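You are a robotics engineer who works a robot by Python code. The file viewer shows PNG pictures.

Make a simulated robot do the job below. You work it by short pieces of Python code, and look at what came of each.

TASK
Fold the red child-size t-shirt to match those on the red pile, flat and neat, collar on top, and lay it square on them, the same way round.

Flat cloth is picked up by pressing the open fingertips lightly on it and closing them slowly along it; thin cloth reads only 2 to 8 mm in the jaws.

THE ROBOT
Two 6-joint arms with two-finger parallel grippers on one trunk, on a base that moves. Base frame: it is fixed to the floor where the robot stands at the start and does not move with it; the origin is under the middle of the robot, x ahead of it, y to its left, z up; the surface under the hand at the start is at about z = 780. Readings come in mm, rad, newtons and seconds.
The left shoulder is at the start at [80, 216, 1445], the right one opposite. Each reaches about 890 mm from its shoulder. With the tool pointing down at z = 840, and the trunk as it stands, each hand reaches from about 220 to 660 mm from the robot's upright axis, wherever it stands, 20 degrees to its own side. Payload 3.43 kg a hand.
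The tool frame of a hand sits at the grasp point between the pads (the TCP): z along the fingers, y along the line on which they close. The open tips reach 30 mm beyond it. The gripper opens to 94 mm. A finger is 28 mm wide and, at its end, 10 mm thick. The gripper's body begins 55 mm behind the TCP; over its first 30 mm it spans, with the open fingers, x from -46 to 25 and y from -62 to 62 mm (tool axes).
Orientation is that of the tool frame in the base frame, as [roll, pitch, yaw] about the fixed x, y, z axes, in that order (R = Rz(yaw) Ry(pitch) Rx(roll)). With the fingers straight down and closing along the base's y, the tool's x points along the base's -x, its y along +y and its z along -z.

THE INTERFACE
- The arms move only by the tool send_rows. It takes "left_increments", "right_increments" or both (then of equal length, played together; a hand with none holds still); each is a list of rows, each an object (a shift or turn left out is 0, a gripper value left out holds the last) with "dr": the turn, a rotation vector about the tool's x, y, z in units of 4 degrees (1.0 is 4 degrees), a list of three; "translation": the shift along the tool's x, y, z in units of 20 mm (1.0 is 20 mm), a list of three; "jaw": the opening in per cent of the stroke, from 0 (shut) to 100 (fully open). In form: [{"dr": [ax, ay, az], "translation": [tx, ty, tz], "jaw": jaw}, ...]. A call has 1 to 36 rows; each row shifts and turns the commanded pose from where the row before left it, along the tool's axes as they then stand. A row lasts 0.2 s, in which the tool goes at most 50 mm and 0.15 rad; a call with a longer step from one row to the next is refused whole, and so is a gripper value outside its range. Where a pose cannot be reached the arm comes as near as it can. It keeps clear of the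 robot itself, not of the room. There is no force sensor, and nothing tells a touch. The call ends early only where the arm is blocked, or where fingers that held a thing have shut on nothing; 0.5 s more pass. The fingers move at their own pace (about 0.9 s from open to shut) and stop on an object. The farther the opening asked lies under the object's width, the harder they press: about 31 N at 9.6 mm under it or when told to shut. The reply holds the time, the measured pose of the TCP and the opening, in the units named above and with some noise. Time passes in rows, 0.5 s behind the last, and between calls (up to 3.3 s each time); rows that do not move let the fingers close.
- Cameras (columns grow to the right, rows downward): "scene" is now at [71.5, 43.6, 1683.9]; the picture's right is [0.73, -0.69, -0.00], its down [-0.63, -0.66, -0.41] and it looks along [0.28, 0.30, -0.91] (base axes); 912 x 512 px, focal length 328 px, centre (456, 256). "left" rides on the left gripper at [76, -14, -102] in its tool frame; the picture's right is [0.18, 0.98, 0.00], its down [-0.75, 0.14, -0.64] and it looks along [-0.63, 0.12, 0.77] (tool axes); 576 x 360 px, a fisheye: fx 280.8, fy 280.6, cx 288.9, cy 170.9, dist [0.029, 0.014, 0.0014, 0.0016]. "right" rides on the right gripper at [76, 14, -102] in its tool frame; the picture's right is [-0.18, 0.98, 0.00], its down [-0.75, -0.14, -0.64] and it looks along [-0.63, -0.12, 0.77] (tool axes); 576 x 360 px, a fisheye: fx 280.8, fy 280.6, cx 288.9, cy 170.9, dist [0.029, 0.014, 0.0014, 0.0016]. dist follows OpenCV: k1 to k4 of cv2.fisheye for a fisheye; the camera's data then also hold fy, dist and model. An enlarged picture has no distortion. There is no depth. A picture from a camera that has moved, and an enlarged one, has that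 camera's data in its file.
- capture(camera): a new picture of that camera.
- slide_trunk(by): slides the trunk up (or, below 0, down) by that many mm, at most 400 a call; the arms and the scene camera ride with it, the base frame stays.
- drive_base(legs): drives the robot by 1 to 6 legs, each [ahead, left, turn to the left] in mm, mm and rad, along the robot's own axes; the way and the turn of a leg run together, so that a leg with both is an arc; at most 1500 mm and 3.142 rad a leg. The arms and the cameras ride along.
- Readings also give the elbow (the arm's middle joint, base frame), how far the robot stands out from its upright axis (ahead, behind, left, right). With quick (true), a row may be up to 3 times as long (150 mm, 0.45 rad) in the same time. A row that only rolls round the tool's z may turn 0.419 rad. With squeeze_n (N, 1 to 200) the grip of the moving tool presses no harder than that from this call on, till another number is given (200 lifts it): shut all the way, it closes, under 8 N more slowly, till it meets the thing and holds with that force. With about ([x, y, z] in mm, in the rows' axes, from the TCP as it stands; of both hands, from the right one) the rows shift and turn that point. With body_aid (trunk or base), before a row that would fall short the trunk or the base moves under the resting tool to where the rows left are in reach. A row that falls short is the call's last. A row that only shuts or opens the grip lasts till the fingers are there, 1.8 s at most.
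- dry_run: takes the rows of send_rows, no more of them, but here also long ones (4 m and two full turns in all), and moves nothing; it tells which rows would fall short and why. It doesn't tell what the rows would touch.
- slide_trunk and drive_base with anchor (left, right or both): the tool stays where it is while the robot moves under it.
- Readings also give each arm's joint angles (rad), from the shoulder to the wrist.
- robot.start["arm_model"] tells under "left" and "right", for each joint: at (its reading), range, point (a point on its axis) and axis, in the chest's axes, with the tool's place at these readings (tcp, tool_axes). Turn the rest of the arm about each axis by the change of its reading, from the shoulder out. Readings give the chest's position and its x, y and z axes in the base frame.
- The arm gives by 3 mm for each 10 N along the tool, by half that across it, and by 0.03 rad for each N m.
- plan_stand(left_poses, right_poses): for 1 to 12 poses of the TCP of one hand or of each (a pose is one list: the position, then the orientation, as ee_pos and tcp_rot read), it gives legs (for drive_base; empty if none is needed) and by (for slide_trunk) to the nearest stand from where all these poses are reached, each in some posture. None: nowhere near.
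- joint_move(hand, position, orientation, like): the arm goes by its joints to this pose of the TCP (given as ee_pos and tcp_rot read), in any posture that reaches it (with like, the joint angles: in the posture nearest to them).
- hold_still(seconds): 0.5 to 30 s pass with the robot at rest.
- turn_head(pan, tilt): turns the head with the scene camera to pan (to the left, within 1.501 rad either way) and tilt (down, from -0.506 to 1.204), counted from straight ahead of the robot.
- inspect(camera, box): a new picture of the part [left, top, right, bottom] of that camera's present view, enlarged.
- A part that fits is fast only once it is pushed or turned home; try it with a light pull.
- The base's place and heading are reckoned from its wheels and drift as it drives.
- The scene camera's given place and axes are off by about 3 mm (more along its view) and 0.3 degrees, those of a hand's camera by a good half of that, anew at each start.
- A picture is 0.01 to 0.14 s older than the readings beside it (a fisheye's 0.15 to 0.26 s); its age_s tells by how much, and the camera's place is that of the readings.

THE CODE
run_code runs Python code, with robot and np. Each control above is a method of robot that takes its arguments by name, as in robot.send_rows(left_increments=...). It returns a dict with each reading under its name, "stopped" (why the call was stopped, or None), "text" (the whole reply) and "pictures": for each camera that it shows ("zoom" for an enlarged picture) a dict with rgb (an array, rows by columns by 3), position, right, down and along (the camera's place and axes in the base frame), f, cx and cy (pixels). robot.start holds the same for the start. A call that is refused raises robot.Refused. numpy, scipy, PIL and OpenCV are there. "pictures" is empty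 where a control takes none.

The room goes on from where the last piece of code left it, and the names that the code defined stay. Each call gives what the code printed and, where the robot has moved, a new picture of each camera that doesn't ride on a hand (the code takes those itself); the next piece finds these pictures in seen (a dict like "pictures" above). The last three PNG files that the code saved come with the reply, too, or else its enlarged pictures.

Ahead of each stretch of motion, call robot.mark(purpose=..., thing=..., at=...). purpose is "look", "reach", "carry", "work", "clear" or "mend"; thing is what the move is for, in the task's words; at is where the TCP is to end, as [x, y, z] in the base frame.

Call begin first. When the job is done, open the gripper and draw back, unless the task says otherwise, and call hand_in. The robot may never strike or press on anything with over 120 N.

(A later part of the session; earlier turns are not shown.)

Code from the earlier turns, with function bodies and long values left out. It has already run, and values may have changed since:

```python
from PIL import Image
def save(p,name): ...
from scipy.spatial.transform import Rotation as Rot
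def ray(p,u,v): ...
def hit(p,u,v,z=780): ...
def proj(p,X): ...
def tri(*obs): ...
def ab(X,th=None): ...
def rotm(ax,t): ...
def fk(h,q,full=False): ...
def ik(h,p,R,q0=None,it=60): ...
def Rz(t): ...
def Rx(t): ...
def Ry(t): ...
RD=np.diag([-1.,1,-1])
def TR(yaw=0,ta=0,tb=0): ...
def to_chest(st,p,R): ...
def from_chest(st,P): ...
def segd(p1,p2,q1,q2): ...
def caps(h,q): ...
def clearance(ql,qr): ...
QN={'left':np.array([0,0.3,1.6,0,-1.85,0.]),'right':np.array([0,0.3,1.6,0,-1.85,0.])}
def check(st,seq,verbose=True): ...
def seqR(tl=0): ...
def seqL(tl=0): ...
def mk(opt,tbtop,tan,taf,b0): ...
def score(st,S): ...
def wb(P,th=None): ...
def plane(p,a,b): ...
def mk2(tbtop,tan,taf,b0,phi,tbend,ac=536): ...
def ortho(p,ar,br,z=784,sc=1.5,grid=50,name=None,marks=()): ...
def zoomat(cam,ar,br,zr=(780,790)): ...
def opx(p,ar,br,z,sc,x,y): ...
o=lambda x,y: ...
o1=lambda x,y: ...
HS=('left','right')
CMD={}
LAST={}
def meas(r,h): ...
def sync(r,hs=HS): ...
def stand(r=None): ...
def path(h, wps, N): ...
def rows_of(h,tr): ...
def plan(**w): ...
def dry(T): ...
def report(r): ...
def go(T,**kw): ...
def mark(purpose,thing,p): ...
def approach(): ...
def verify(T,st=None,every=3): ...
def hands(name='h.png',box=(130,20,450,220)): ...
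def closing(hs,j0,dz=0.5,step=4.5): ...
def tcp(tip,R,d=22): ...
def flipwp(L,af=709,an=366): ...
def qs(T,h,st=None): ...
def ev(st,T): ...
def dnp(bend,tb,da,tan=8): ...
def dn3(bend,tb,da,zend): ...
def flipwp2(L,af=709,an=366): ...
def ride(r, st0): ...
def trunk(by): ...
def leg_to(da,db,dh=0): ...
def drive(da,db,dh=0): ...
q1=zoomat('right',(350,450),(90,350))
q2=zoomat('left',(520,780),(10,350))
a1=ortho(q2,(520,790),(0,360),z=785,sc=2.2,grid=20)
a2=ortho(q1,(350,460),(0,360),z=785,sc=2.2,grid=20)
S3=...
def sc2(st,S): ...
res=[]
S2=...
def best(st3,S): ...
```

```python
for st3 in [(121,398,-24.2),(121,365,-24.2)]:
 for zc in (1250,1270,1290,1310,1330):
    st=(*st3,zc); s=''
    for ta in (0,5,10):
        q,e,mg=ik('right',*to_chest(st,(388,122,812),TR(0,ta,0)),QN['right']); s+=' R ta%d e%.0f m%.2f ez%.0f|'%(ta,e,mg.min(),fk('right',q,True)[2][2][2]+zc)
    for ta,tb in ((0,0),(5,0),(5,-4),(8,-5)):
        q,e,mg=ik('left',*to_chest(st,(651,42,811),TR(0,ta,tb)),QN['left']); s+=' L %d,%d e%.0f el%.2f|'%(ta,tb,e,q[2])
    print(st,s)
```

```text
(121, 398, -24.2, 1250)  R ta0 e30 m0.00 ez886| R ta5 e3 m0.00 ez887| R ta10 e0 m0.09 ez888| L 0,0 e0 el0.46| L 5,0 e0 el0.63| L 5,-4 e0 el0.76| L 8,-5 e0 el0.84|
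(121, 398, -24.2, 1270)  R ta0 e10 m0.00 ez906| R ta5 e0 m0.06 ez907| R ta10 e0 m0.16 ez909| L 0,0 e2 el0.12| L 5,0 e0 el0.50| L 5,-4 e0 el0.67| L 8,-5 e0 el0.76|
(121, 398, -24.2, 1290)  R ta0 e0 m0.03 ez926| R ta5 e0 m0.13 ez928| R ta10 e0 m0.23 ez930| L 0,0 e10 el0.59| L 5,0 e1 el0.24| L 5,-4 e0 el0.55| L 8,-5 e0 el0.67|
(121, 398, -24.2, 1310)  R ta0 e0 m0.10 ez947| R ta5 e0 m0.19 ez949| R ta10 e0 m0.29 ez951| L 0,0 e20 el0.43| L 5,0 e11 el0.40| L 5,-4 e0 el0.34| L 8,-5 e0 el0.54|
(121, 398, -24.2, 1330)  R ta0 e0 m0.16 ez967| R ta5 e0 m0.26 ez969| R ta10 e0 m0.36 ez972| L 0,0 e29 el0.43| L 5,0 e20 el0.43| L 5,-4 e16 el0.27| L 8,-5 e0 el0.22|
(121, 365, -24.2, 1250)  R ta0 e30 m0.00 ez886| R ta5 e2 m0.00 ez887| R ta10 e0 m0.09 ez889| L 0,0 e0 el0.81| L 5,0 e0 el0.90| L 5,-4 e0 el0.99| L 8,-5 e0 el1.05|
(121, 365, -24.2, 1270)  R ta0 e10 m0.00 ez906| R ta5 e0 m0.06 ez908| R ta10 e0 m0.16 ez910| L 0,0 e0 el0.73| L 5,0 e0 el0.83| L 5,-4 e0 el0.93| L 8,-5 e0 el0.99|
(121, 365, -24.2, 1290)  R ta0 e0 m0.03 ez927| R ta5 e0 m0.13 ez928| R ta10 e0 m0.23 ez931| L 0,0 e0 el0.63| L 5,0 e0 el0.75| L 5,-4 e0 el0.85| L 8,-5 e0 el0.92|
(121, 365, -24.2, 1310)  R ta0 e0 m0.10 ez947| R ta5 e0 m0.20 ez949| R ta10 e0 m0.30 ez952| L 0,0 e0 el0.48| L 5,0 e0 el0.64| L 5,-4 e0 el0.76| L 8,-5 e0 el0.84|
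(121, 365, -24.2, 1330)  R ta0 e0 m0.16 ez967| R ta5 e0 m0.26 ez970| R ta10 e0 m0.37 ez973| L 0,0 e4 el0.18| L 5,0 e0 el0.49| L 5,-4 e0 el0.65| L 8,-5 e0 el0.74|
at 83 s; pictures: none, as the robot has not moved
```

```python
def attip(tip,R): return tcp(tip,R,30)
dzT=1280-stand()[3]
RL=TR(0,8,0); RR=TR(0,9,0)
T=plan(left=[(10,attip((658,40,802-dzT),RL),RL,38)],right=[(10,attip((388,123,802-dzT),RR),RR,33)])
print(ev(stand(),T))
txt=robot.dry_run(**{h+'_increments':rows_of(h,T[h]) for h in T})['text']; print(txt)
if 'would fall short' not in txt:
    mark('reach','red child-size t-shirt',[655,40,813])
    r=go(T); r=trunk(dzT)
    pl=zoomat('left',(590,720),(-10,120)); pr=zoomat('right',(340,450),(70,200))
    a1=ortho(pl,(580,720),(-20,220),z=784,sc=3,grid=20,marks=[(658+s*14,40+t*19) for s in(-1,1) for t in (-1,1)])
    a2=ortho(pr,(340,440),(60,300),z=784,sc=3,grid=20,marks=[(388+s*14,123+t*16.5) for s in(-1,1) for t in (-1,1)])
    Image.fromarray(np.vstack([a1,a2])).save('o1.png'); Image.fromarray(np.hstack([pl['rgb'],pr['rgb']])).save('h.png')
```

```text
{'e': 0.0, 'j0': -0.62, 'elL': 0.61, 'elR': 2.15, 'wr': -1.9, 'clr': 78}
every row is in reach
left at [ 652.2   38.4 1022.4] err [-1.6 -1.6 -0.9] rot err deg [ 0.1 -0.1 -0.2] gap 38.1
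right at [ 383.1  122.8 1022.7] err [-0.2 -0.2 -0.5] rot err deg [-0.2  0.1  0.1] gap 33.2
t 85.5 stopped None stand [ 121.1  397.6  -24.2 1471.6]
left at [652.5  38.3 831.7] err [-1.  -2.  -0.3] rot err deg [ 0.  -0.1 -0.2] gap 38.1
right at [383.2 122.5 831.8] err [ 0.2 -0.7 -0.1] rot err deg [-0.2  0.1  0.1] gap 33.2
t 88.4 stopped None stand [ 120.7  397.9  -24.2 1280.3]
at 88 s; pictures: scene, o1.png, h.png
```

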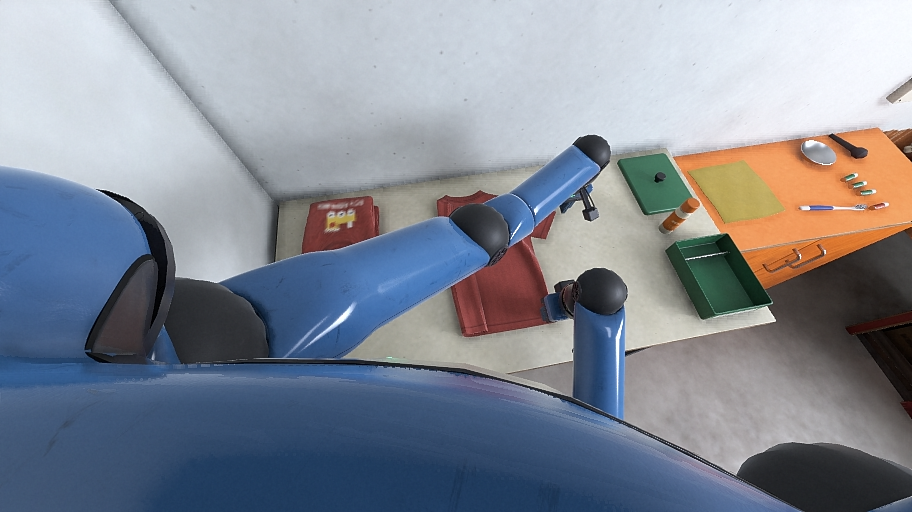

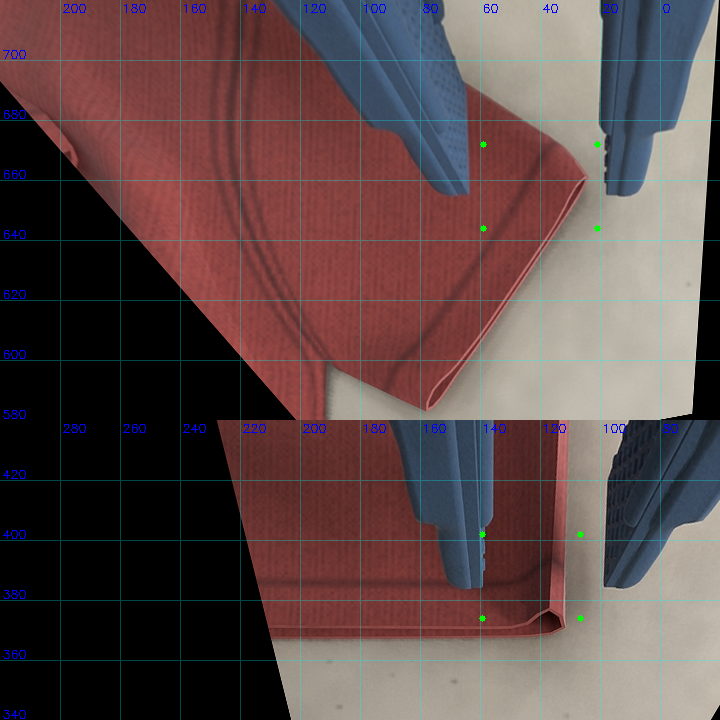

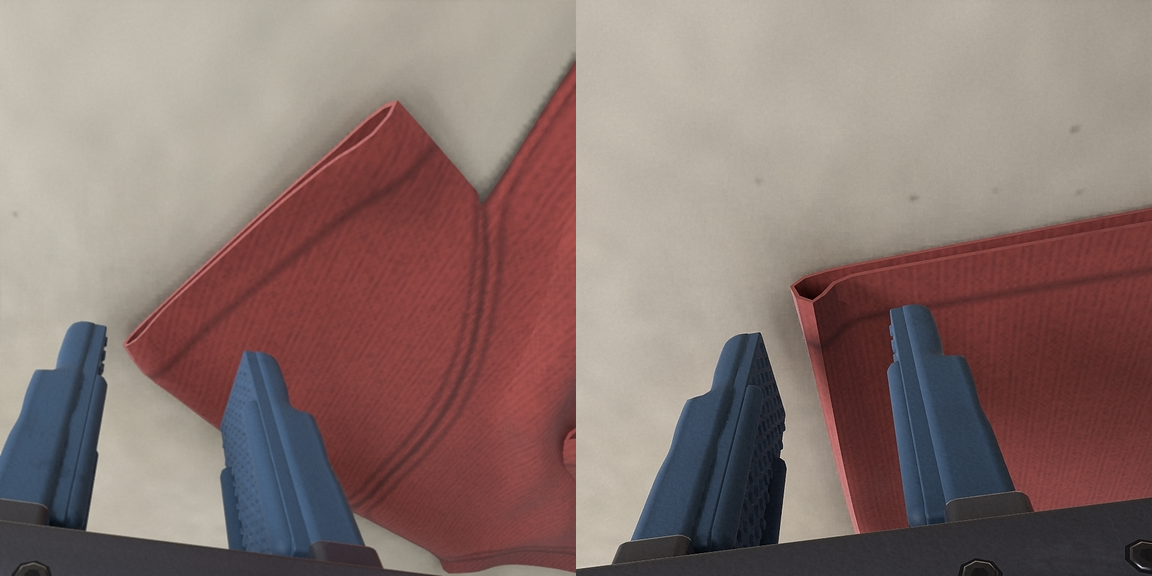

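```python
RL=TR(0,8,0); RR=TR(0,4,0)
pl_=attip((659,44,782.0),RL); pr_=attip((387,124,780.8),RR); print(pl_,pr_)
T=plan(left=[(4,pl_+[0,0,5],RL,None),(7,pl_,RL,None)],right=[(4,pr_+[0,0,5],TR(0,5,0),None),(7,pr_,RR,None)])
def addclose(T,h,j0,shift,n=7,hold=3):
    p,R,_=T[h][-1]; js=list(np.linspace(j0,12.5,n)[1:])+[0.]
    for i in range(n+hold):
        j=js[min(i,n-1)]; jl=([j0]+js)[min(i,n)]
        f=(j0-max(jl,4))/(j0-4)
        T[h].append([p+np.array(shift)*f+[0,0,0.08*(i+1)],R,float(j)])
addclose(T,'left',38,(0,15,0)); addclose(T,'right',33,(0,13,0))
print(ev(stand(),T))
txt=robot.dry_run(**{h+'_increments':rows_of(h,T[h]) for h in T})['text']; print(txt)
if 'would fall short' not in txt:
    mark('work','red child-size t-shirt',T['left'][-1][0])
    r=go(T); H=hands(box=(200,40,400,200))
```

```text
[654.82480697  44.         811.70804206] [384.90730579 124.         810.72692151]
{'e': 0.0, 'j0': -0.3, 'elL': 0.52, 'elR': 2.2, 'wr': -1.93, 'clr': 60}
every row is in reach
left at [653.2  56.3 813.3] err [-1.6 -2.7  0.8] rot err deg [-0.2  0.2 -0. ] gap 3.8
right at [385.1 135.2 813. ] err [ 0.2 -1.8  1.5] rot err deg [ 0.1 -0.1  0. ] gap 3.5
t 92.6 stopped None stand [ 120.2  398.   -24.2 1280.3]
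at 93 s; pictures: scene, h.png
```

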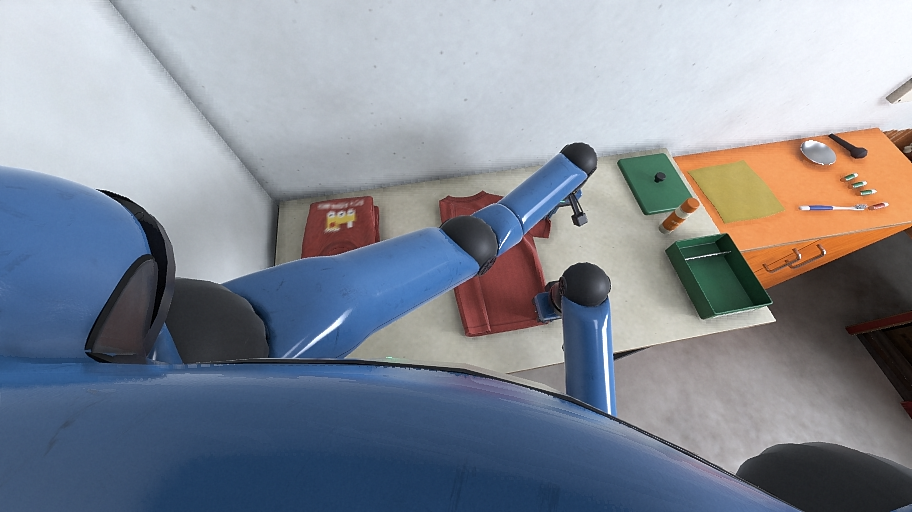

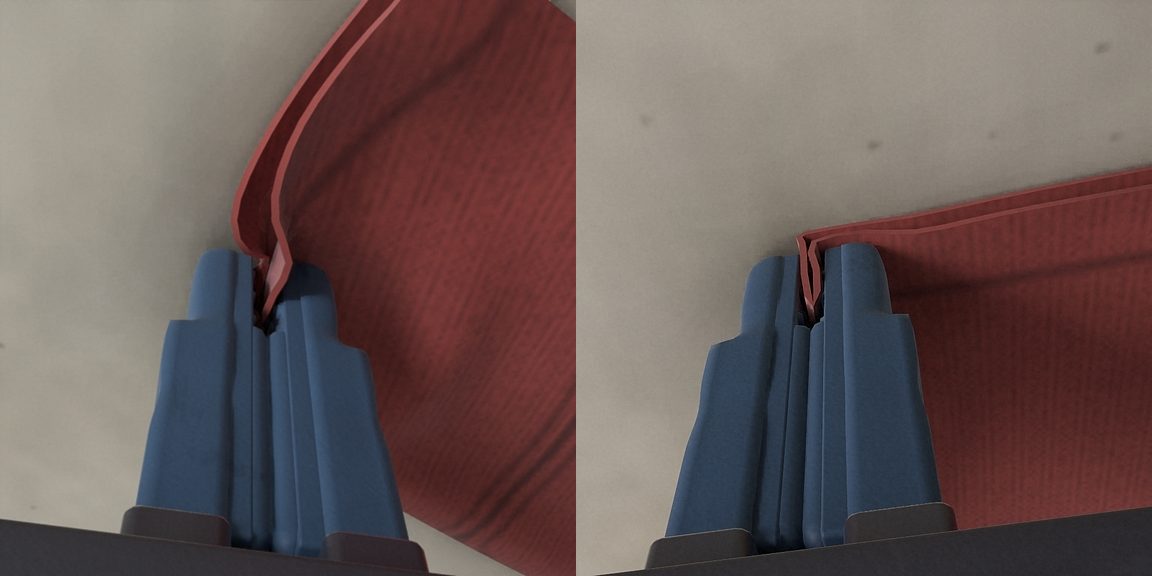

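```python
ps=zoomat('scene',(330,800),(-30,360)); ortho(ps,(330,830),(-20,390),sc=1.8,grid=20,name='o1.png')
H=hands(box=(100,0,576,200))
```

```text
at 93 s; pictures: o1.png, h.png
```

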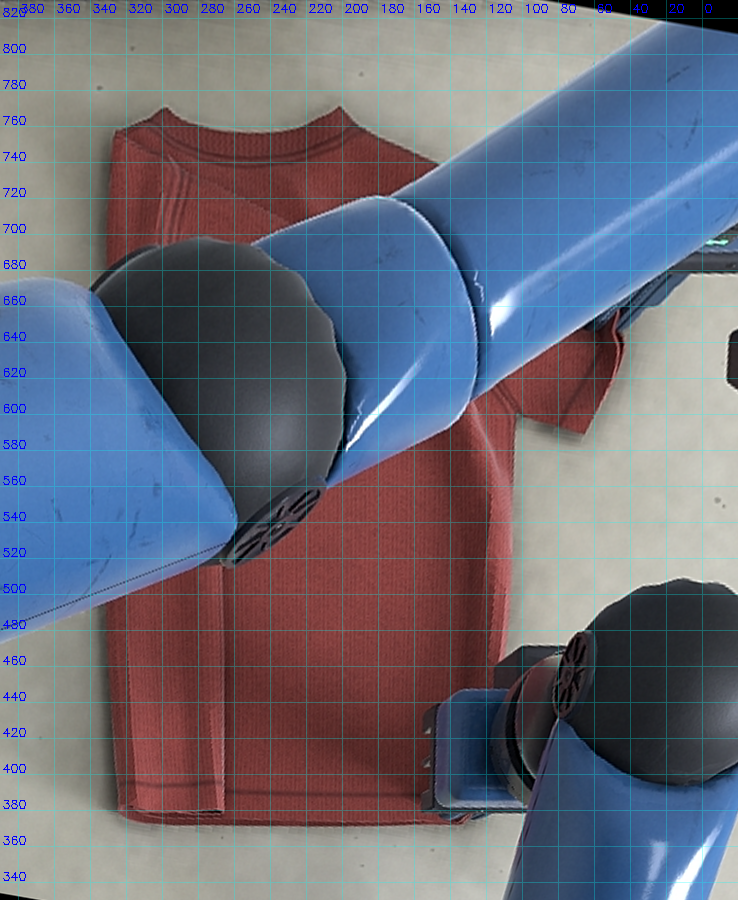

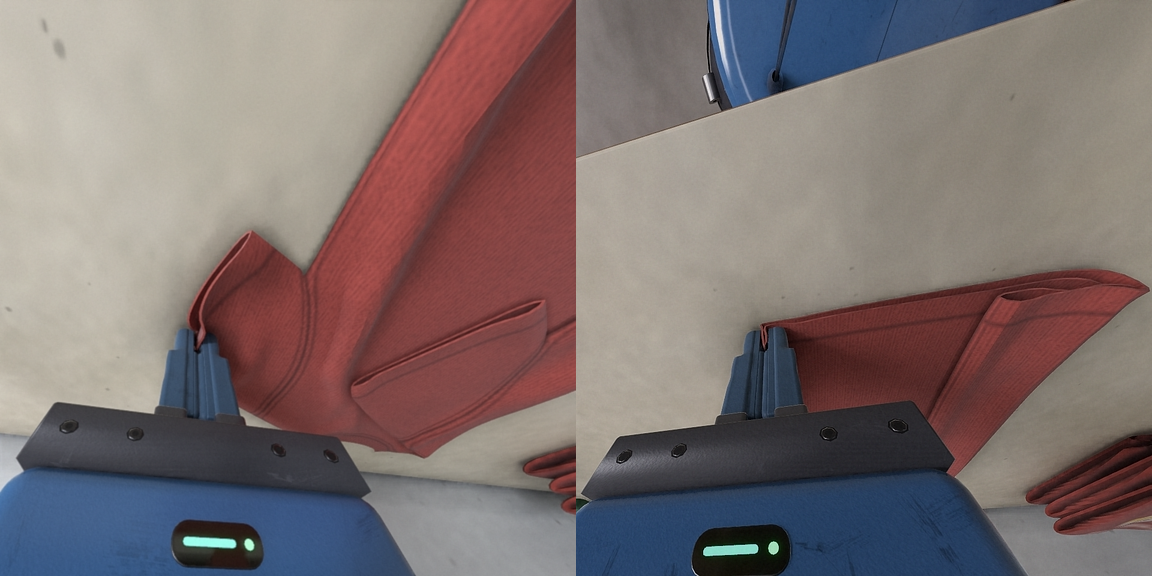

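```python
ks=[4,8,12,16,20,24]
SL=[(70,825),(112,868),(173,885),(231,858),(262,820),(272,803)]
HM=[(142,798),(152,810),(167,816),(181,812),(189,804),(192,800)]
tbs=[-3,-10,-20,-32,-41,-45]; tas=[7,9,9,7,5,4]
W={'left':[],'right':[]}
for k,s,hm,tb,ta in zip(ks,SL,HM,tbs,tas):
    Rl=TR(0,8,tb); Rr=TR(0,ta,tb)
    W['left'].append((k,attip((659,*s),Rl),Rl,0)); W['right'].append((k,attip((387,*hm),Rr),Rr,0))
T=plan(**W); print(ev(stand(),T))
txt=robot.dry_run(**{h+'_increments':rows_of(h,T[h]) for h in T})['text']; print(txt)
if 'would fall short' not in txt:
    mark('work','red child-size t-shirt',T['left'][-1][0])
    r=go(T); H=hands(box=(60,0,520,220))
    ps=zoomat('scene',(330,800),(100,360)); ortho(ps,(330,830),(60,420),z=790,sc=1.8,grid=20,name='o1.png')
```

```text
{'e': 35.7, 'j0': -1.04, 'elL': 0.73, 'elR': 1.92, 'wr': -2.01, 'clr': 56}
right hand would fall short: row 15, 16, 20 (row 15: joint 5 at its end (1 is at the shoulder); short by 4.0 mm and 0.035 rad; the last pose is in reach with the trunk moved by 50.0 mm; with body_aid the robot looks for a place from which the rows are in reach)
at 93 s; pictures: scene
```

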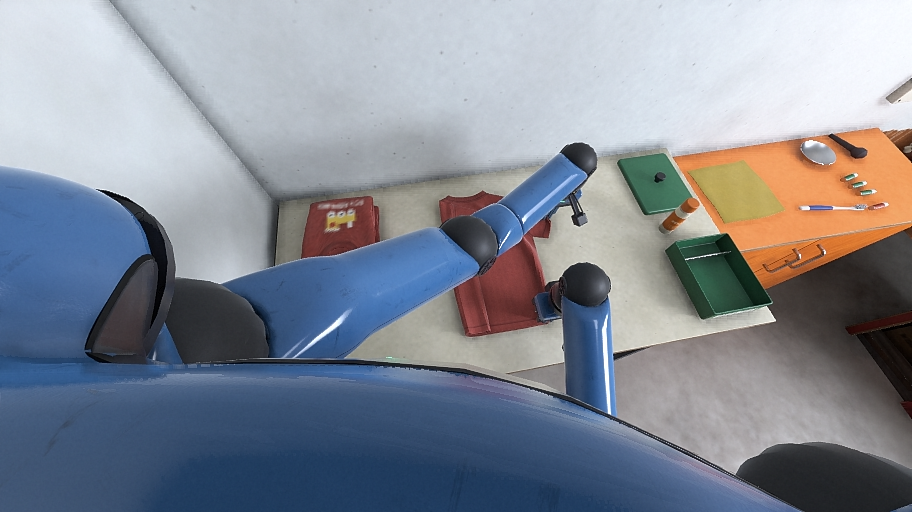

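```python
for zc in (1280,1320,1350):
  st=(*stand()[:3],zc)
  for hm,tb,s in zip(HM,tbs,SL):
    s_=''
    for ta in (4,8,12,16):
        R_=TR(0,ta,tb); q,e,mg=ik('right',*to_chest(st,attip((387,*hm),R_),R_),QN['right']); s_+=' ta%d e%.0f m%.2f j0 %.2f|'%(ta,e,mg.min(),q[0])
    R_=TR(0,8,tb); q,e,mg=ik('left',*to_chest(st,attip((659,*s),R_),R_),QN['left'])
    print(zc,hm,tb,s_,'L e%.0f el%.2f m%.2f'%(e,q[2],mg.min()))
```

```text
1280 (142, 798) -3  ta4 e0 m0.03 j0 -0.37| ta8 e0 m0.11 j0 -0.36| ta12 e0 m0.20 j0 -0.36| ta16 e0 m0.23 j0 -0.35| L e0 el1.01 m0.38
1280 (152, 810) -10  ta4 e4 m0.00 j0 -0.51| ta8 e0 m0.07 j0 -0.52| ta12 e0 m0.15 j0 -0.52| ta16 e0 m0.21 j0 -0.53| L e0 el1.41 m0.23
1280 (167, 816) -20  ta4 e17 m0.00 j0 -0.71| ta8 e0 m0.01 j0 -0.73| ta12 e0 m0.09 j0 -0.74| ta16 e0 m0.18 j0 -0.76| L e0 el1.74 m0.20
1280 (181, 812) -32  ta4 e28 m0.00 j0 -0.90| ta8 e10 m0.00 j0 -0.92| ta12 e0 m0.03 j0 -0.94| ta16 e0 m0.10 j0 -0.97| L e0 el1.88 m0.36
1280 (189, 804) -41  ta4 e34 m0.00 j0 -1.01| ta8 e17 m0.00 j0 -1.03| ta12 e1 m0.00 j0 -1.06| ta16 e0 m0.06 j0 -1.08| L e0 el1.85 m0.54
1280 (192, 800) -45  ta4 e36 m0.00 j0 -1.04| ta8 e20 m0.00 j0 -1.07| ta12 e5 m0.00 j0 -1.10| ta16 e0 m0.04 j0 -1.12| L e0 el1.80 m0.61
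1320 (142, 798) -3  ta4 e0 m0.16 j0 -0.37| ta8 e0 m0.25 j0 -0.36| ta12 e0 m0.34 j0 -0.36| ta16 e0 m0.34 j0 -0.35| L e0 el0.88 m0.51
1320 (152, 810) -10  ta4 e0 m0.12 j0 -0.51| ta8 e0 m0.20 j0 -0.52| ta12 e0 m0.29 j0 -0.52| ta16 e0 m0.31 j0 -0.53| L e0 el1.34 m0.34
1320 (167, 816) -20  ta4 e0 m0.07 j0 -0.71| ta8 e0 m0.14 j0 -0.73| ta12 e0 m0.22 j0 -0.74| ta16 e0 m0.30 j0 -0.76| L e0 el1.67 m0.31
1320 (181, 812) -32  ta4 e0 m0.01 j0 -0.90| ta8 e0 m0.07 j0 -0.92| ta12 e0 m0.14 j0 -0.94| ta16 e0 m0.21 j0 -0.97| L e0 el1.80 m0.48
1320 (189, 804) -41  ta4 e6 m0.00 j0 -1.00| ta8 e0 m0.03 j0 -1.03| ta12 e0 m0.09 j0 -1.06| ta16 e0 m0.15 j0 -1.08| L e0 el1.74 m0.64
1320 (192, 800) -45  ta4 e9 m0.00 j0 -1.04| ta8 e0 m0.02 j0 -1.07| ta12 e0 m0.07 j0 -1.10| ta16 e0 m0.12 j0 -1.12| L e0 el1.68 m0.71
1350 (142, 798) -3  ta4 e0 m0.26 j0 -0.37| ta8 e0 m0.34 j0 -0.36| ta12 e0 m0.43 j0 -0.36| ta16 e0 m0.42 j0 -0.35| L e0 el0.76 m0.62
1350 (152, 810) -10  ta4 e0 m0.22 j0 -0.51| ta8 e0 m0.30 j0 -0.52| ta12 e0 m0.39 j0 -0.52| ta16 e0 m0.40 j0 -0.53| L e0 el1.27 m0.42
1350 (167, 816) -20  ta4 e0 m0.16 j0 -0.71| ta8 e0 m0.23 j0 -0.73| ta12 e0 m0.31 j0 -0.74| ta16 e0 m0.39 j0 -0.76| L e0 el1.61 m0.40
1350 (181, 812) -32  ta4 e0 m0.09 j0 -0.90| ta8 e0 m0.15 j0 -0.92| ta12 e0 m0.22 j0 -0.94| ta16 e0 m0.28 j0 -0.97| L e0 el1.73 m0.56
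1350 (189, 804) -41  ta4 e0 m0.05 j0 -1.00| ta8 e0 m0.10 j0 -1.03| ta12 e0 m0.16 j0 -1.06| ta16 e0 m0.21 j0 -1.08| L e0 el1.65 m0.72
1350 (192, 800) -45  ta4 e0 m0.04 j0 -1.04| ta8 e0 m0.09 j0 -1.07| ta12 e0 m0.14 j0 -1.10| ta16 e0 m0.19 j0 -1.12| L e0 el1.59 m0.78
at 93 s; pictures: none, as the robot has not moved
```

```python
tbr=[-3,-9,-17,-26,-33,-36]; tas=[6,9,11,13,13.5,14]
W={'left':[],'right':[]}
for k,s,hm,tb,tb2,ta in zip(ks,SL,HM,tbs,tbr,tas):
    Rl=TR(0,8,tb); Rr=TR(0,ta,tb2)
    W['left'].append((k,attip((659,*s),Rl),Rl,0)); W['right'].append((k,attip((387,hm[0],hm[1]+1),Rr),Rr,0))
T=plan(**W); print(ev(stand(),T))
txt=robot.dry_run(**{h+'_increments':rows_of(h,T[h]) for h in T})['text']; print(txt)
if 'would fall short' not in txt:
    mark('work','red child-size t-shirt',T['left'][-1][0])
    r=go(T); H=hands(box=(60,0,520,220))
    ps=zoomat('scene',(330,800),(100,360)); ortho(ps,(330,830),(60,420),z=790,sc=1.8,grid=20,name='o1.png')
```

```text
{'e': 0.0, 'j0': -1.03, 'elL': 0.73, 'elR': 2.1, 'wr': -1.95, 'clr': 60}
every row is in reach
left at [653.7 292.2 823.1] err [-1.1 -0.8 -0.9] rot err deg [-0.   0.   0.1] gap 3.8
right at [380.1 208.4 824.2] err [ 0.4 -0.8 -0.3] rot err deg [-0.   0.3  0.1] gap 2.4
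t 97.8 stopped None stand [ 121.   398.   -24.2 1280.3]
at 99 s; pictures: scene, h.png, o1.png
```

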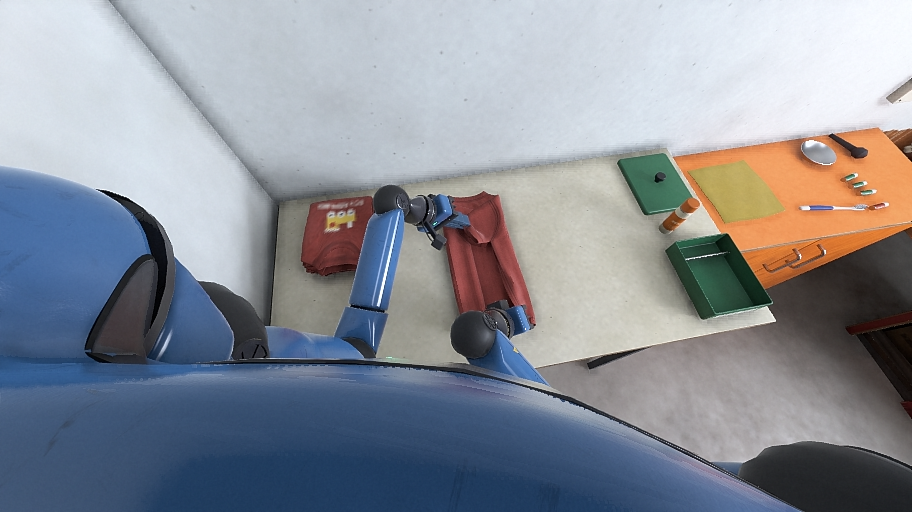

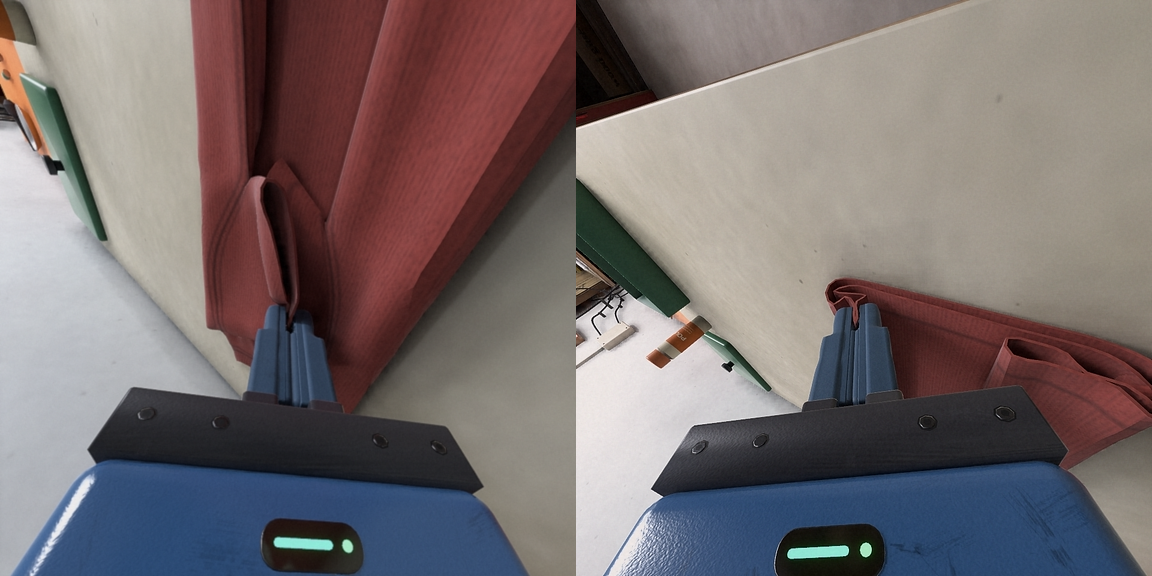

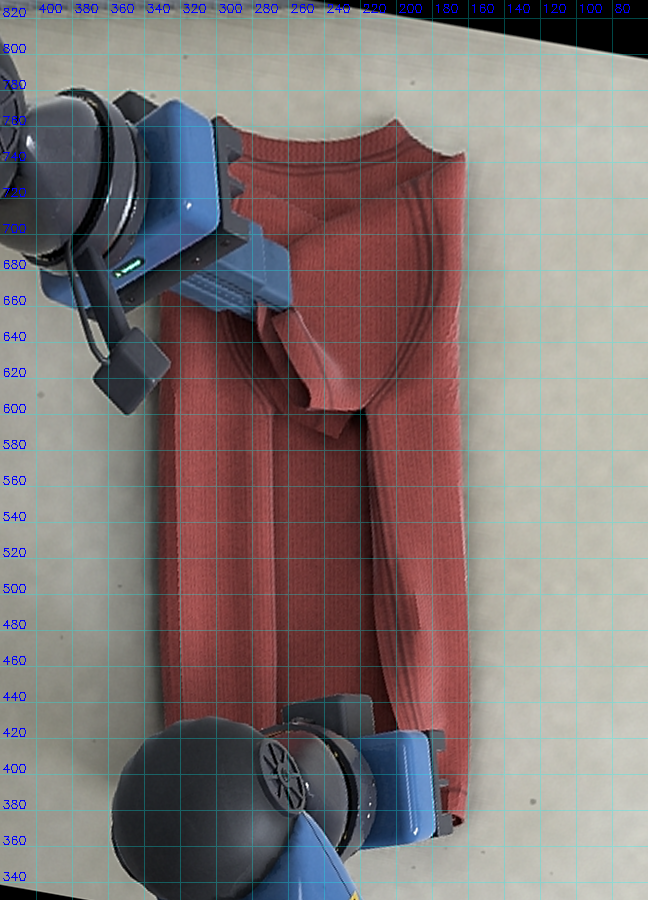

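```python
def wp(k,tip,R,j): return (k,attip(tip,R),R,j)
T=plan(left=[wp(2,(659,275,803),TR(0,8,-45),16),wp(4,(659,279,805),TR(0,8,-45),22),wp(10,(659,315,838),TR(0,8,-45),28)],
       right=[wp(2,(387,196,801),TR(0,14,-35),16),wp(4,(387,200,804),TR(0,14,-34),22),wp(10,(387,221,832),TR(0,20,-25),28)])
for h in HS: T[h][0][2]=0.
print(ev(stand(),T))
txt=robot.dry_run(**{h+'_increments':rows_of(h,T[h]) for h in T})['text']; print(txt)
if 'would fall short' not in txt:
    mark('clear','red child-size t-shirt',T['left'][-1][0]+[0,0,70])
    r=go(T); r=trunk(70); H=hands(box=(60,0,576,220))
    ps=zoomat('scene',(330,800),(100,360)); ortho(ps,(330,830),(60,420),z=790,sc=1.8,grid=20,name='o1.png')
```

```text
{'e': 0.0, 'j0': -1.05, 'elL': 1.8, 'elR': 2.11, 'wr': -1.97, 'clr': 102}
every row is in reach
left at [653.9 334.9 858.4] err [-0.9 -1.1 -0.6] rot err deg [-0.1 -0.   0. ] gap 28.7
right at [377.5 231.6 857.7] err [ 0.8 -1.3  0.2] rot err deg [ 0.1  0.2 -0.2] gap 26.9
t 105.4 stopped None stand [ 121.   398.   -24.2 1280.3]
left at [653.4 334.8 928. ] err [-1.2 -1.  -0.6] rot err deg [-0.  0. -0.] gap 28.7
right at [377.1 231.  926.8] err [ 0.6 -1.7 -0.3] rot err deg [ 0.1  0.2 -0.2] gap 26.9
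t 106.8 stopped None stand [ 120.8  397.8  -24.2 1349.9]
at 107 s; pictures: scene, h.png, o1.png
```

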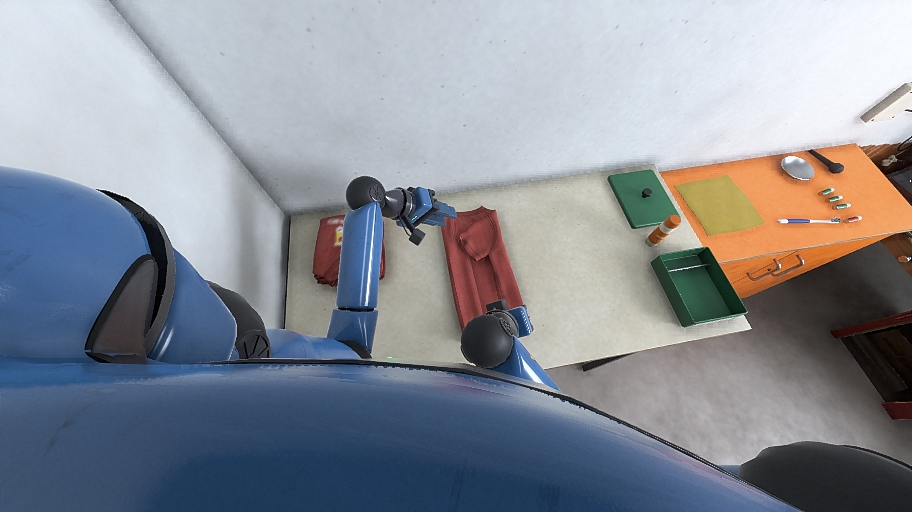

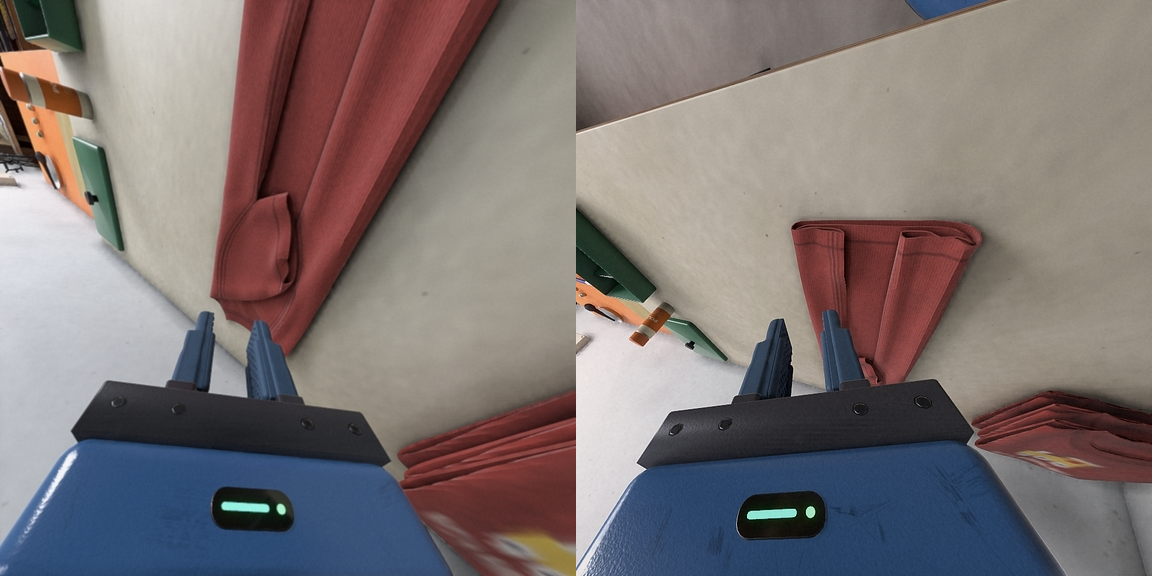

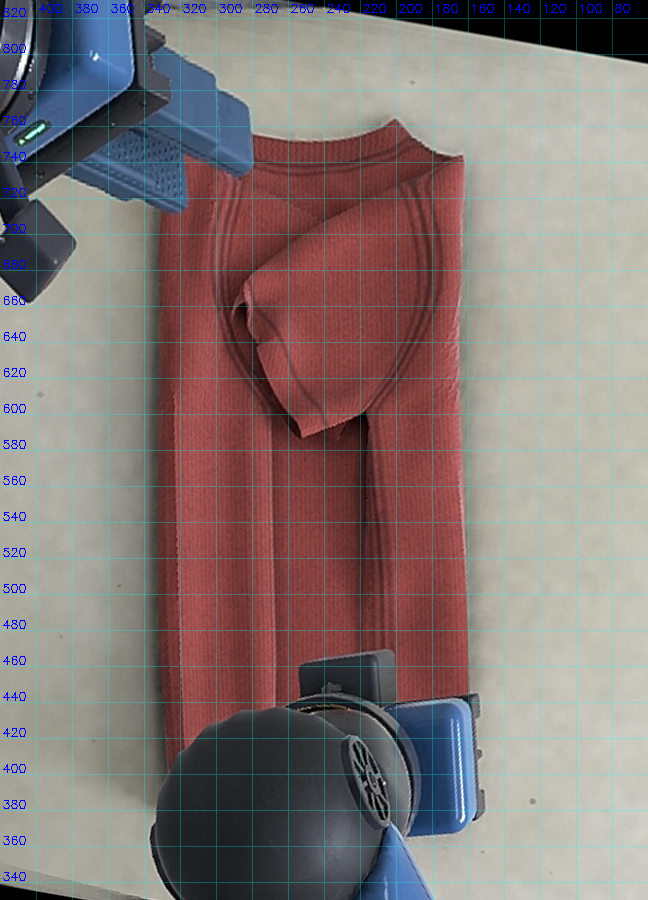

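```python
q1=zoomat('right',(355,430),(150,345),(780,800)); q2=zoomat('left',(570,770),(150,340),(780,800)); q3=zoomat('scene',(570,780),(150,340),(780,800))
save(q1,'q1.png'); save(q2,'q2.png'); save(q3,'q3.png')
```

```text
at 107 s; pictures: q1.png, q2.png, q3.png
```

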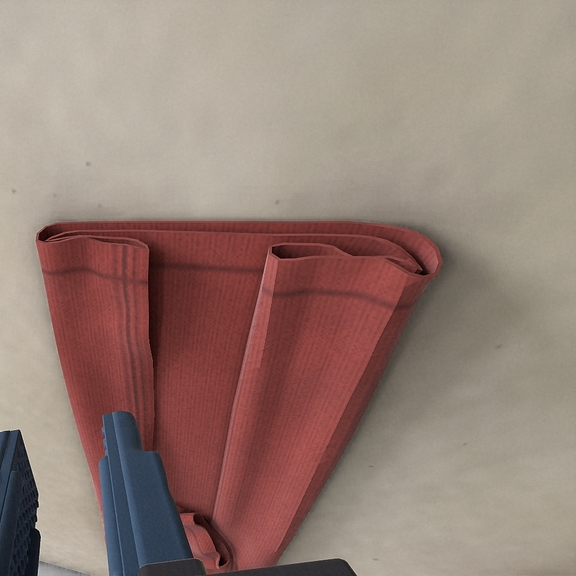

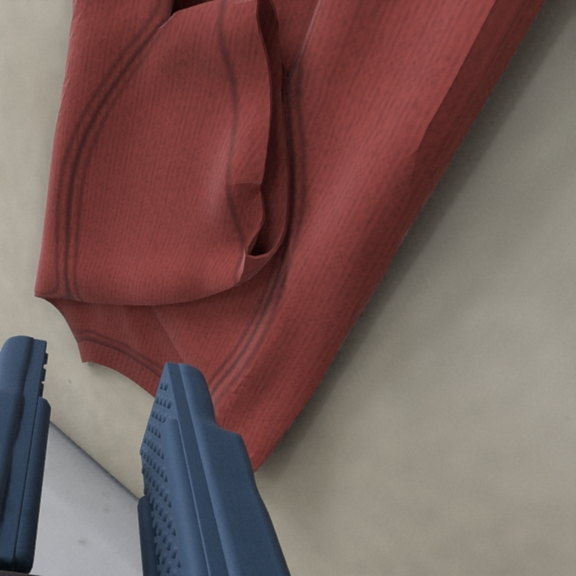

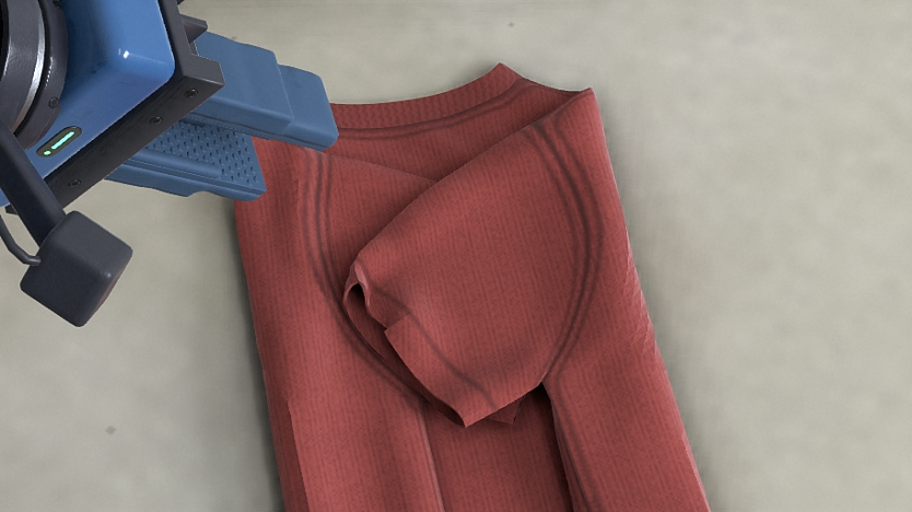

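```python
def pair(a,bc,z,ta,half=57,lean=(0,3),yaw=0):
    M=Rz(np.radians(yaw)); Rl=M@TR(-90,ta,-lean[0]); Rr=M@TR(90,ta,lean[1]); c=np.array([a,bc,z],float)
    return attip(c+M@[0,half,0],Rl),Rl,attip(c-M@[0,half,0],Rr),Rr
S3=[(n,)+pair(a,247,z,ta,lean=(3,3)) for n,a,z,ta in [('hem',385,783,8),('up',400,850,20),('q',450,905,28),('mid',540,930,25),('tq',640,890,8),('far',705,810,-10),('pinch',712,785,-11),('lift',680,880,10),('hang',620,980,35)]]
S4=[(n,)+pair(a,585,z,ta,lean=(0,4)) for n,a,z,ta in [('top',770,1030,45),('d1',720,980,48),('d2',650,910,50),('end',590,862,52),('out',545,900,52)]]
def best(st3,S,zs):
    R_=[]
    for zc in zs:
        e,c,m,j=sc2((*st3,zc),S); R_.append((round(float(e+max(0,15-c)+200*max(0,0.12-m)+300*max(0,j-0.95)),1),zc,round(e),round(c),round(float(m),2),round(float(j),2)))
    return min(R_)
res=[(best((aa,bb,hd),S3,range(1280,1420,20)),(aa,bb,hd)) for aa in (90,115,135) for bb,hd in ((247,0),(280,-5),(290,-10),(320,-12))]
for x in sorted(res)[:8]: print(x)
res=[(best((aa,bb,hd),S4,range(1300,1500,40)),(aa,bb,hd)) for aa in (90,120) for bb in (330,380,420) for hd in (0,10,20)]
for x in sorted(res)[:12]: print(x)
```

```text
((0.0, 1360, 0, 24, 0.15, 0.87), (115, 247, 0))
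((0.6, 1360, 0, 24, 0.13, 0.95), (135, 247, 0))
((2.5, 1360, 3, 24, 0.14, 0.93), (115, 280, -5))
((3.3, 1340, 3, 24, 0.12, 0.78), (90, 247, 0))
((16.9, 1340, 15, 24, 0.11, 0.83), (90, 280, -5))
((20.3, 1360, 20, 24, 0.12, 0.92), (115, 290, -10))
((20.8, 1360, 0, 24, 0.12, 1.02), (135, 280, -5))
((29.4, 1360, 23, 24, 0.13, 0.97), (115, 320, -12))
((0.8, 1300, 0, 14, 0.25, 0.92), (90, 420, 10))
((0.8, 1300, 0, 14, 0.27, 0.9), (120, 420, 20))
((0.8, 1300, 0, 14, 0.35, 0.8), (90, 420, 20))
((0.9, 1300, 0, 14, 0.35, 0.85), (90, 380, 20))
((1.1, 1300, 0, 14, 0.28, 0.94), (120, 380, 20))
((5.6, 1300, 0, 9, 0.38, 0.9), (90, 330, 20))
((7.0, 1300, 0, 13, 0.26, 0.97), (90, 380, 10))
((14.4, 1300, 0, 8, 0.3, 0.98), (120, 330, 20))
((16.1, 1300, 0, 14, 0.18, 1.0), (120, 420, 10))
((23.7, 1300, 0, 14, 0.17, 1.03), (90, 420, 0))
((27.6, 1300, 0, 8, 0.29, 1.02), (90, 330, 10))
((30.5, 1300, 0, 13, 0.19, 1.04), (120, 380, 10))
at 107 s; pictures: none, as the robot has not moved
```

```python
mark('reach','red child-size t-shirt',[385,247,813])
s=stand(); r=drive(115-s[0],247-s[1],-s[2]); sync(r)
print({h:(CMD[h][0].round(),Rot.from_matrix(CMD[h][1]@RD.T).as_euler('zyx',degrees=True).round()) for h in HS})
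ps=zoomat('scene',(330,800),(100,360)); ortho(ps,(330,850),(60,420),z=788,sc=1.8,grid=20,name='o1.png')
```

```text
left at [626.6 411.7 928.1] err [-0.6 -1.  -0.5] rot err deg [-0. -0. -0.] gap 28.7
right at [417.  204.  926.9] err [ 1.1 -0.5 -0.2] rot err deg [ 0.   0.2 -0.2] gap 26.9
t 109.0 stopped None stand [ 115.   250.1    0.  1349.9]
{'left': (array([627., 412., 928.]), array([ 19., -25., -40.])), 'right': (array([417., 204., 927.]), array([ 25., -28., -15.]))}
at 109 s; pictures: scene, o1.png
```

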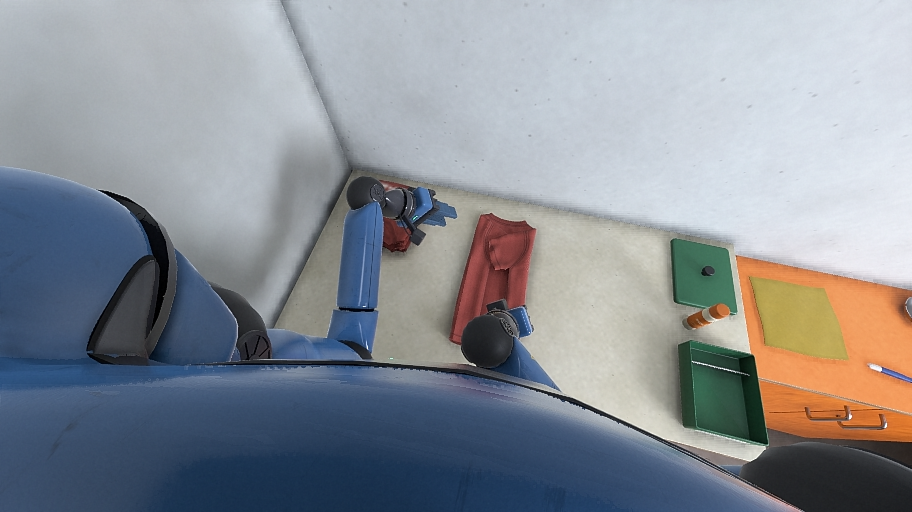

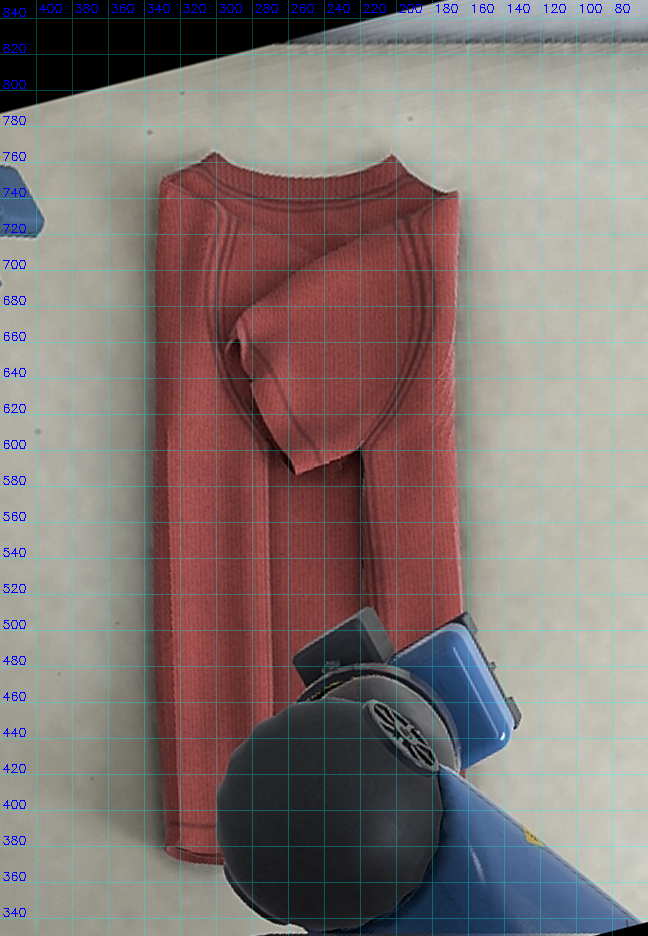

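```python
pl_,Rl,pr_,Rr=pair(384,248,815,8,lean=(3,3))
T=plan(left=[(11,(490,375,900),TR(-40,18,-20),36),(20,pl_+[8,10,18],TR(-86,10,-4),40),(24,pl_,Rl,40)],
       right=[(8,(392,170,890),TR(55,18,-3),36),(17,pr_+[0,-4,8],Rr,40),(21,pr_,Rr,40)])
verify(T,every=4)
txt=robot.dry_run(**{h+'_increments':rows_of(h,T[h]) for h in T})['text']; print(txt)
if 'would fall short' not in txt:
    r=go(T)
    pl=zoomat('left',(340,430),(230,350),(780,800)); pr=zoomat('right',(340,430),(150,270),(780,800))
    a1=ortho(pl,(340,440),(140,360),z=783,sc=3.5,grid=20); a2=ortho(pr,(340,440),(140,360),z=783,sc=3.5,grid=20)
    Image.fromarray(np.vstack([a1,a2])).save('o1.png'); Image.fromarray(np.hstack([pl['rgb'],pr['rgb']])).save('h.png')
```

```text
0 | l [624, 411, 928] e0 m0.45(j4) w-1.55 ez988 | r [416, 203, 926] e0 m0.08(j4) w-1.92 ez990 clr 129
 4 | l [582, 401, 920] e0 m0.40(j4) w-1.60 ez986 | r [402, 181, 907] e0 m0.18(j4) w-1.83 ez997 clr 173
 8 | l [518, 384, 907] e0 m0.34(j2) w-1.61 ez989 | r [390, 170, 886] e0 m0.21(j2) w-1.74 ez1004 clr 155
12 | l [464, 363, 893] e0 m0.26(j2) w-1.62 ez997 | r [383, 177, 867] e0 m0.26(j2) w-1.72 ez1003 clr 112
16 | l [411, 333, 876] e0 m0.25(j2) w-1.67 ez1002 | r [380, 185, 853] e0 m0.29(j4) w-1.72 ez1001 clr 72
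20 | l [385, 313, 857] e0 m0.30(j4) w-1.71 ez1001 | r [380, 189, 845] e0 m0.31(j4) w-1.69 ez1001 clr 37
23 | l [380, 307, 845] e0 m0.31(j4) w-1.70 ez1000 | r [380, 189, 845] e0 m0.31(j4) w-1.69 ez1001 clr 28
left max step mm 17 rad 0.144
right max step mm 10 rad 0.091
every row is in reach
left at [379.8 306.2 844.8] err [ 0.  -0.4  0.1] rot err deg [0.1 0.  0.2] gap 40.6
right at [379.5 190.2 844.9] err [-0.3  0.7  0.2] rot err deg [-0.1  0.1  0.1] gap 40.9
t 114.8 stopped None stand [1.1440e+02 2.5140e+02 1.0000e-01 1.3499e+03]
at 115 s; pictures: scene, o1.png, h.png
```

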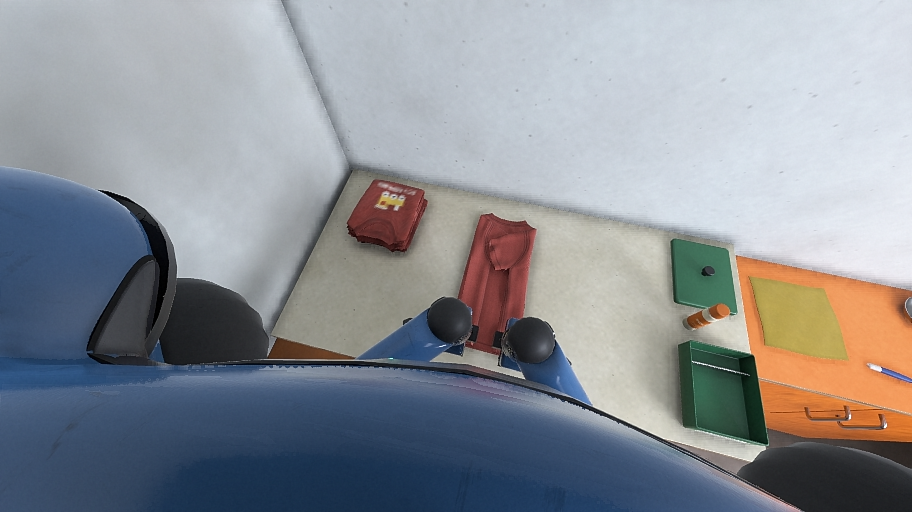

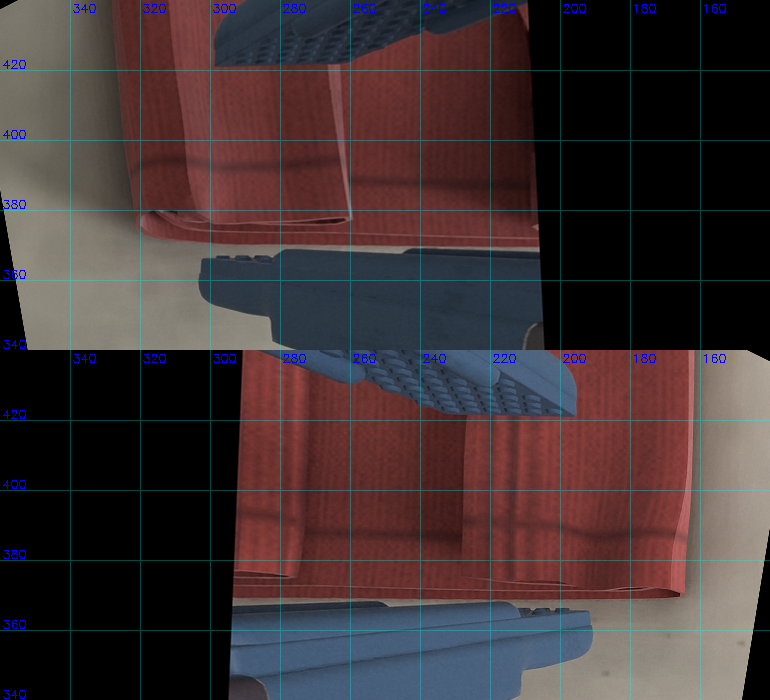

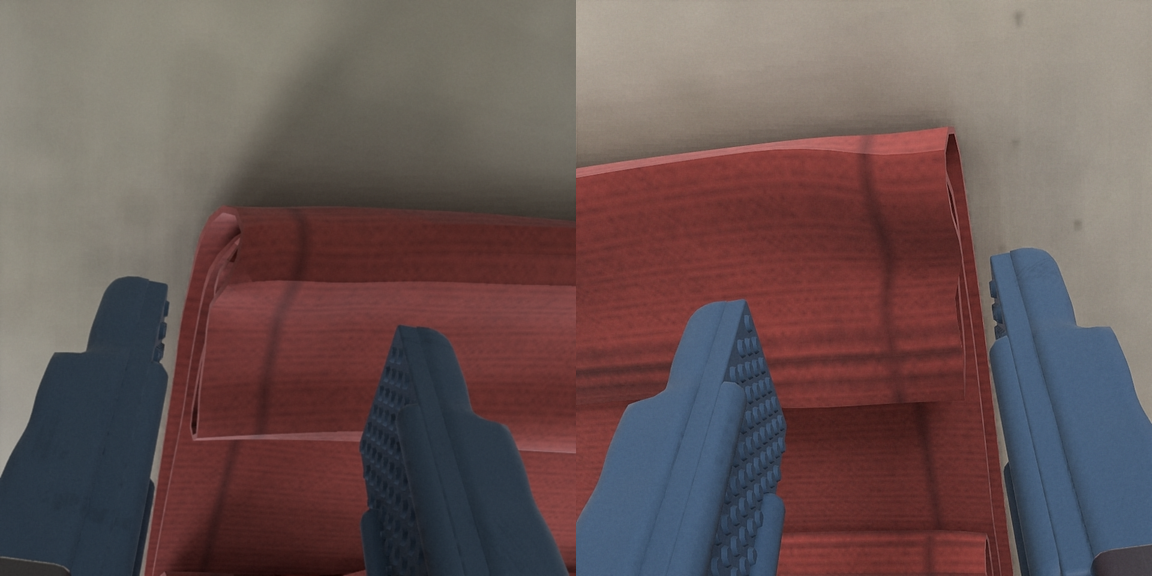

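```python
PILE0=zoomat('scene',(550,790),(480,700),(780,838)); ortho(PILE0,(530,820),(460,780),z=835,sc=2.5,grid=20,name='pile.png')
pl_,Rl,pr_,Rr=pair(385,245,781.3,5,half=55,lean=(2,2))
T=plan(left=[(5,pl_+[0,0,6],Rl,None),(8,pl_,Rl,None)],right=[(5,pr_+[0,0,6],Rr,None),(8,pr_,Rr,None)])
for h in HS: addclose(T,h,40,(12,0,1.0),n=8)
print(ev(stand(),T))
txt=robot.dry_run(**{h+'_increments':rows_of(h,T[h]) for h in T})['text']; print(txt)
if 'would fall short' not in txt:
    mark('work','red child-size t-shirt',T['left'][-1][0])
    r=go(T); H=hands(box=(200,40,400,200))
```

```text
{'e': 0.0, 'j0': -0.74, 'elL': 2.07, 'elR': 2.09, 'wr': -1.69, 'clr': 16}
every row is in reach
left at [393.7 300.9 814.4] err [-0.7 -0.1  1.4] rot err deg [-0.2  0.1 -0.1] gap 7.3
right at [393.  190.2 814.5] err [-1.4  1.2  1.5] rot err deg [ 0. -0.  0.] gap 6.3
t 119.2 stopped None stand [1.1380e+02 2.5140e+02 1.0000e-01 1.3498e+03]
at 119 s; pictures: scene, pile.png, h.png
```

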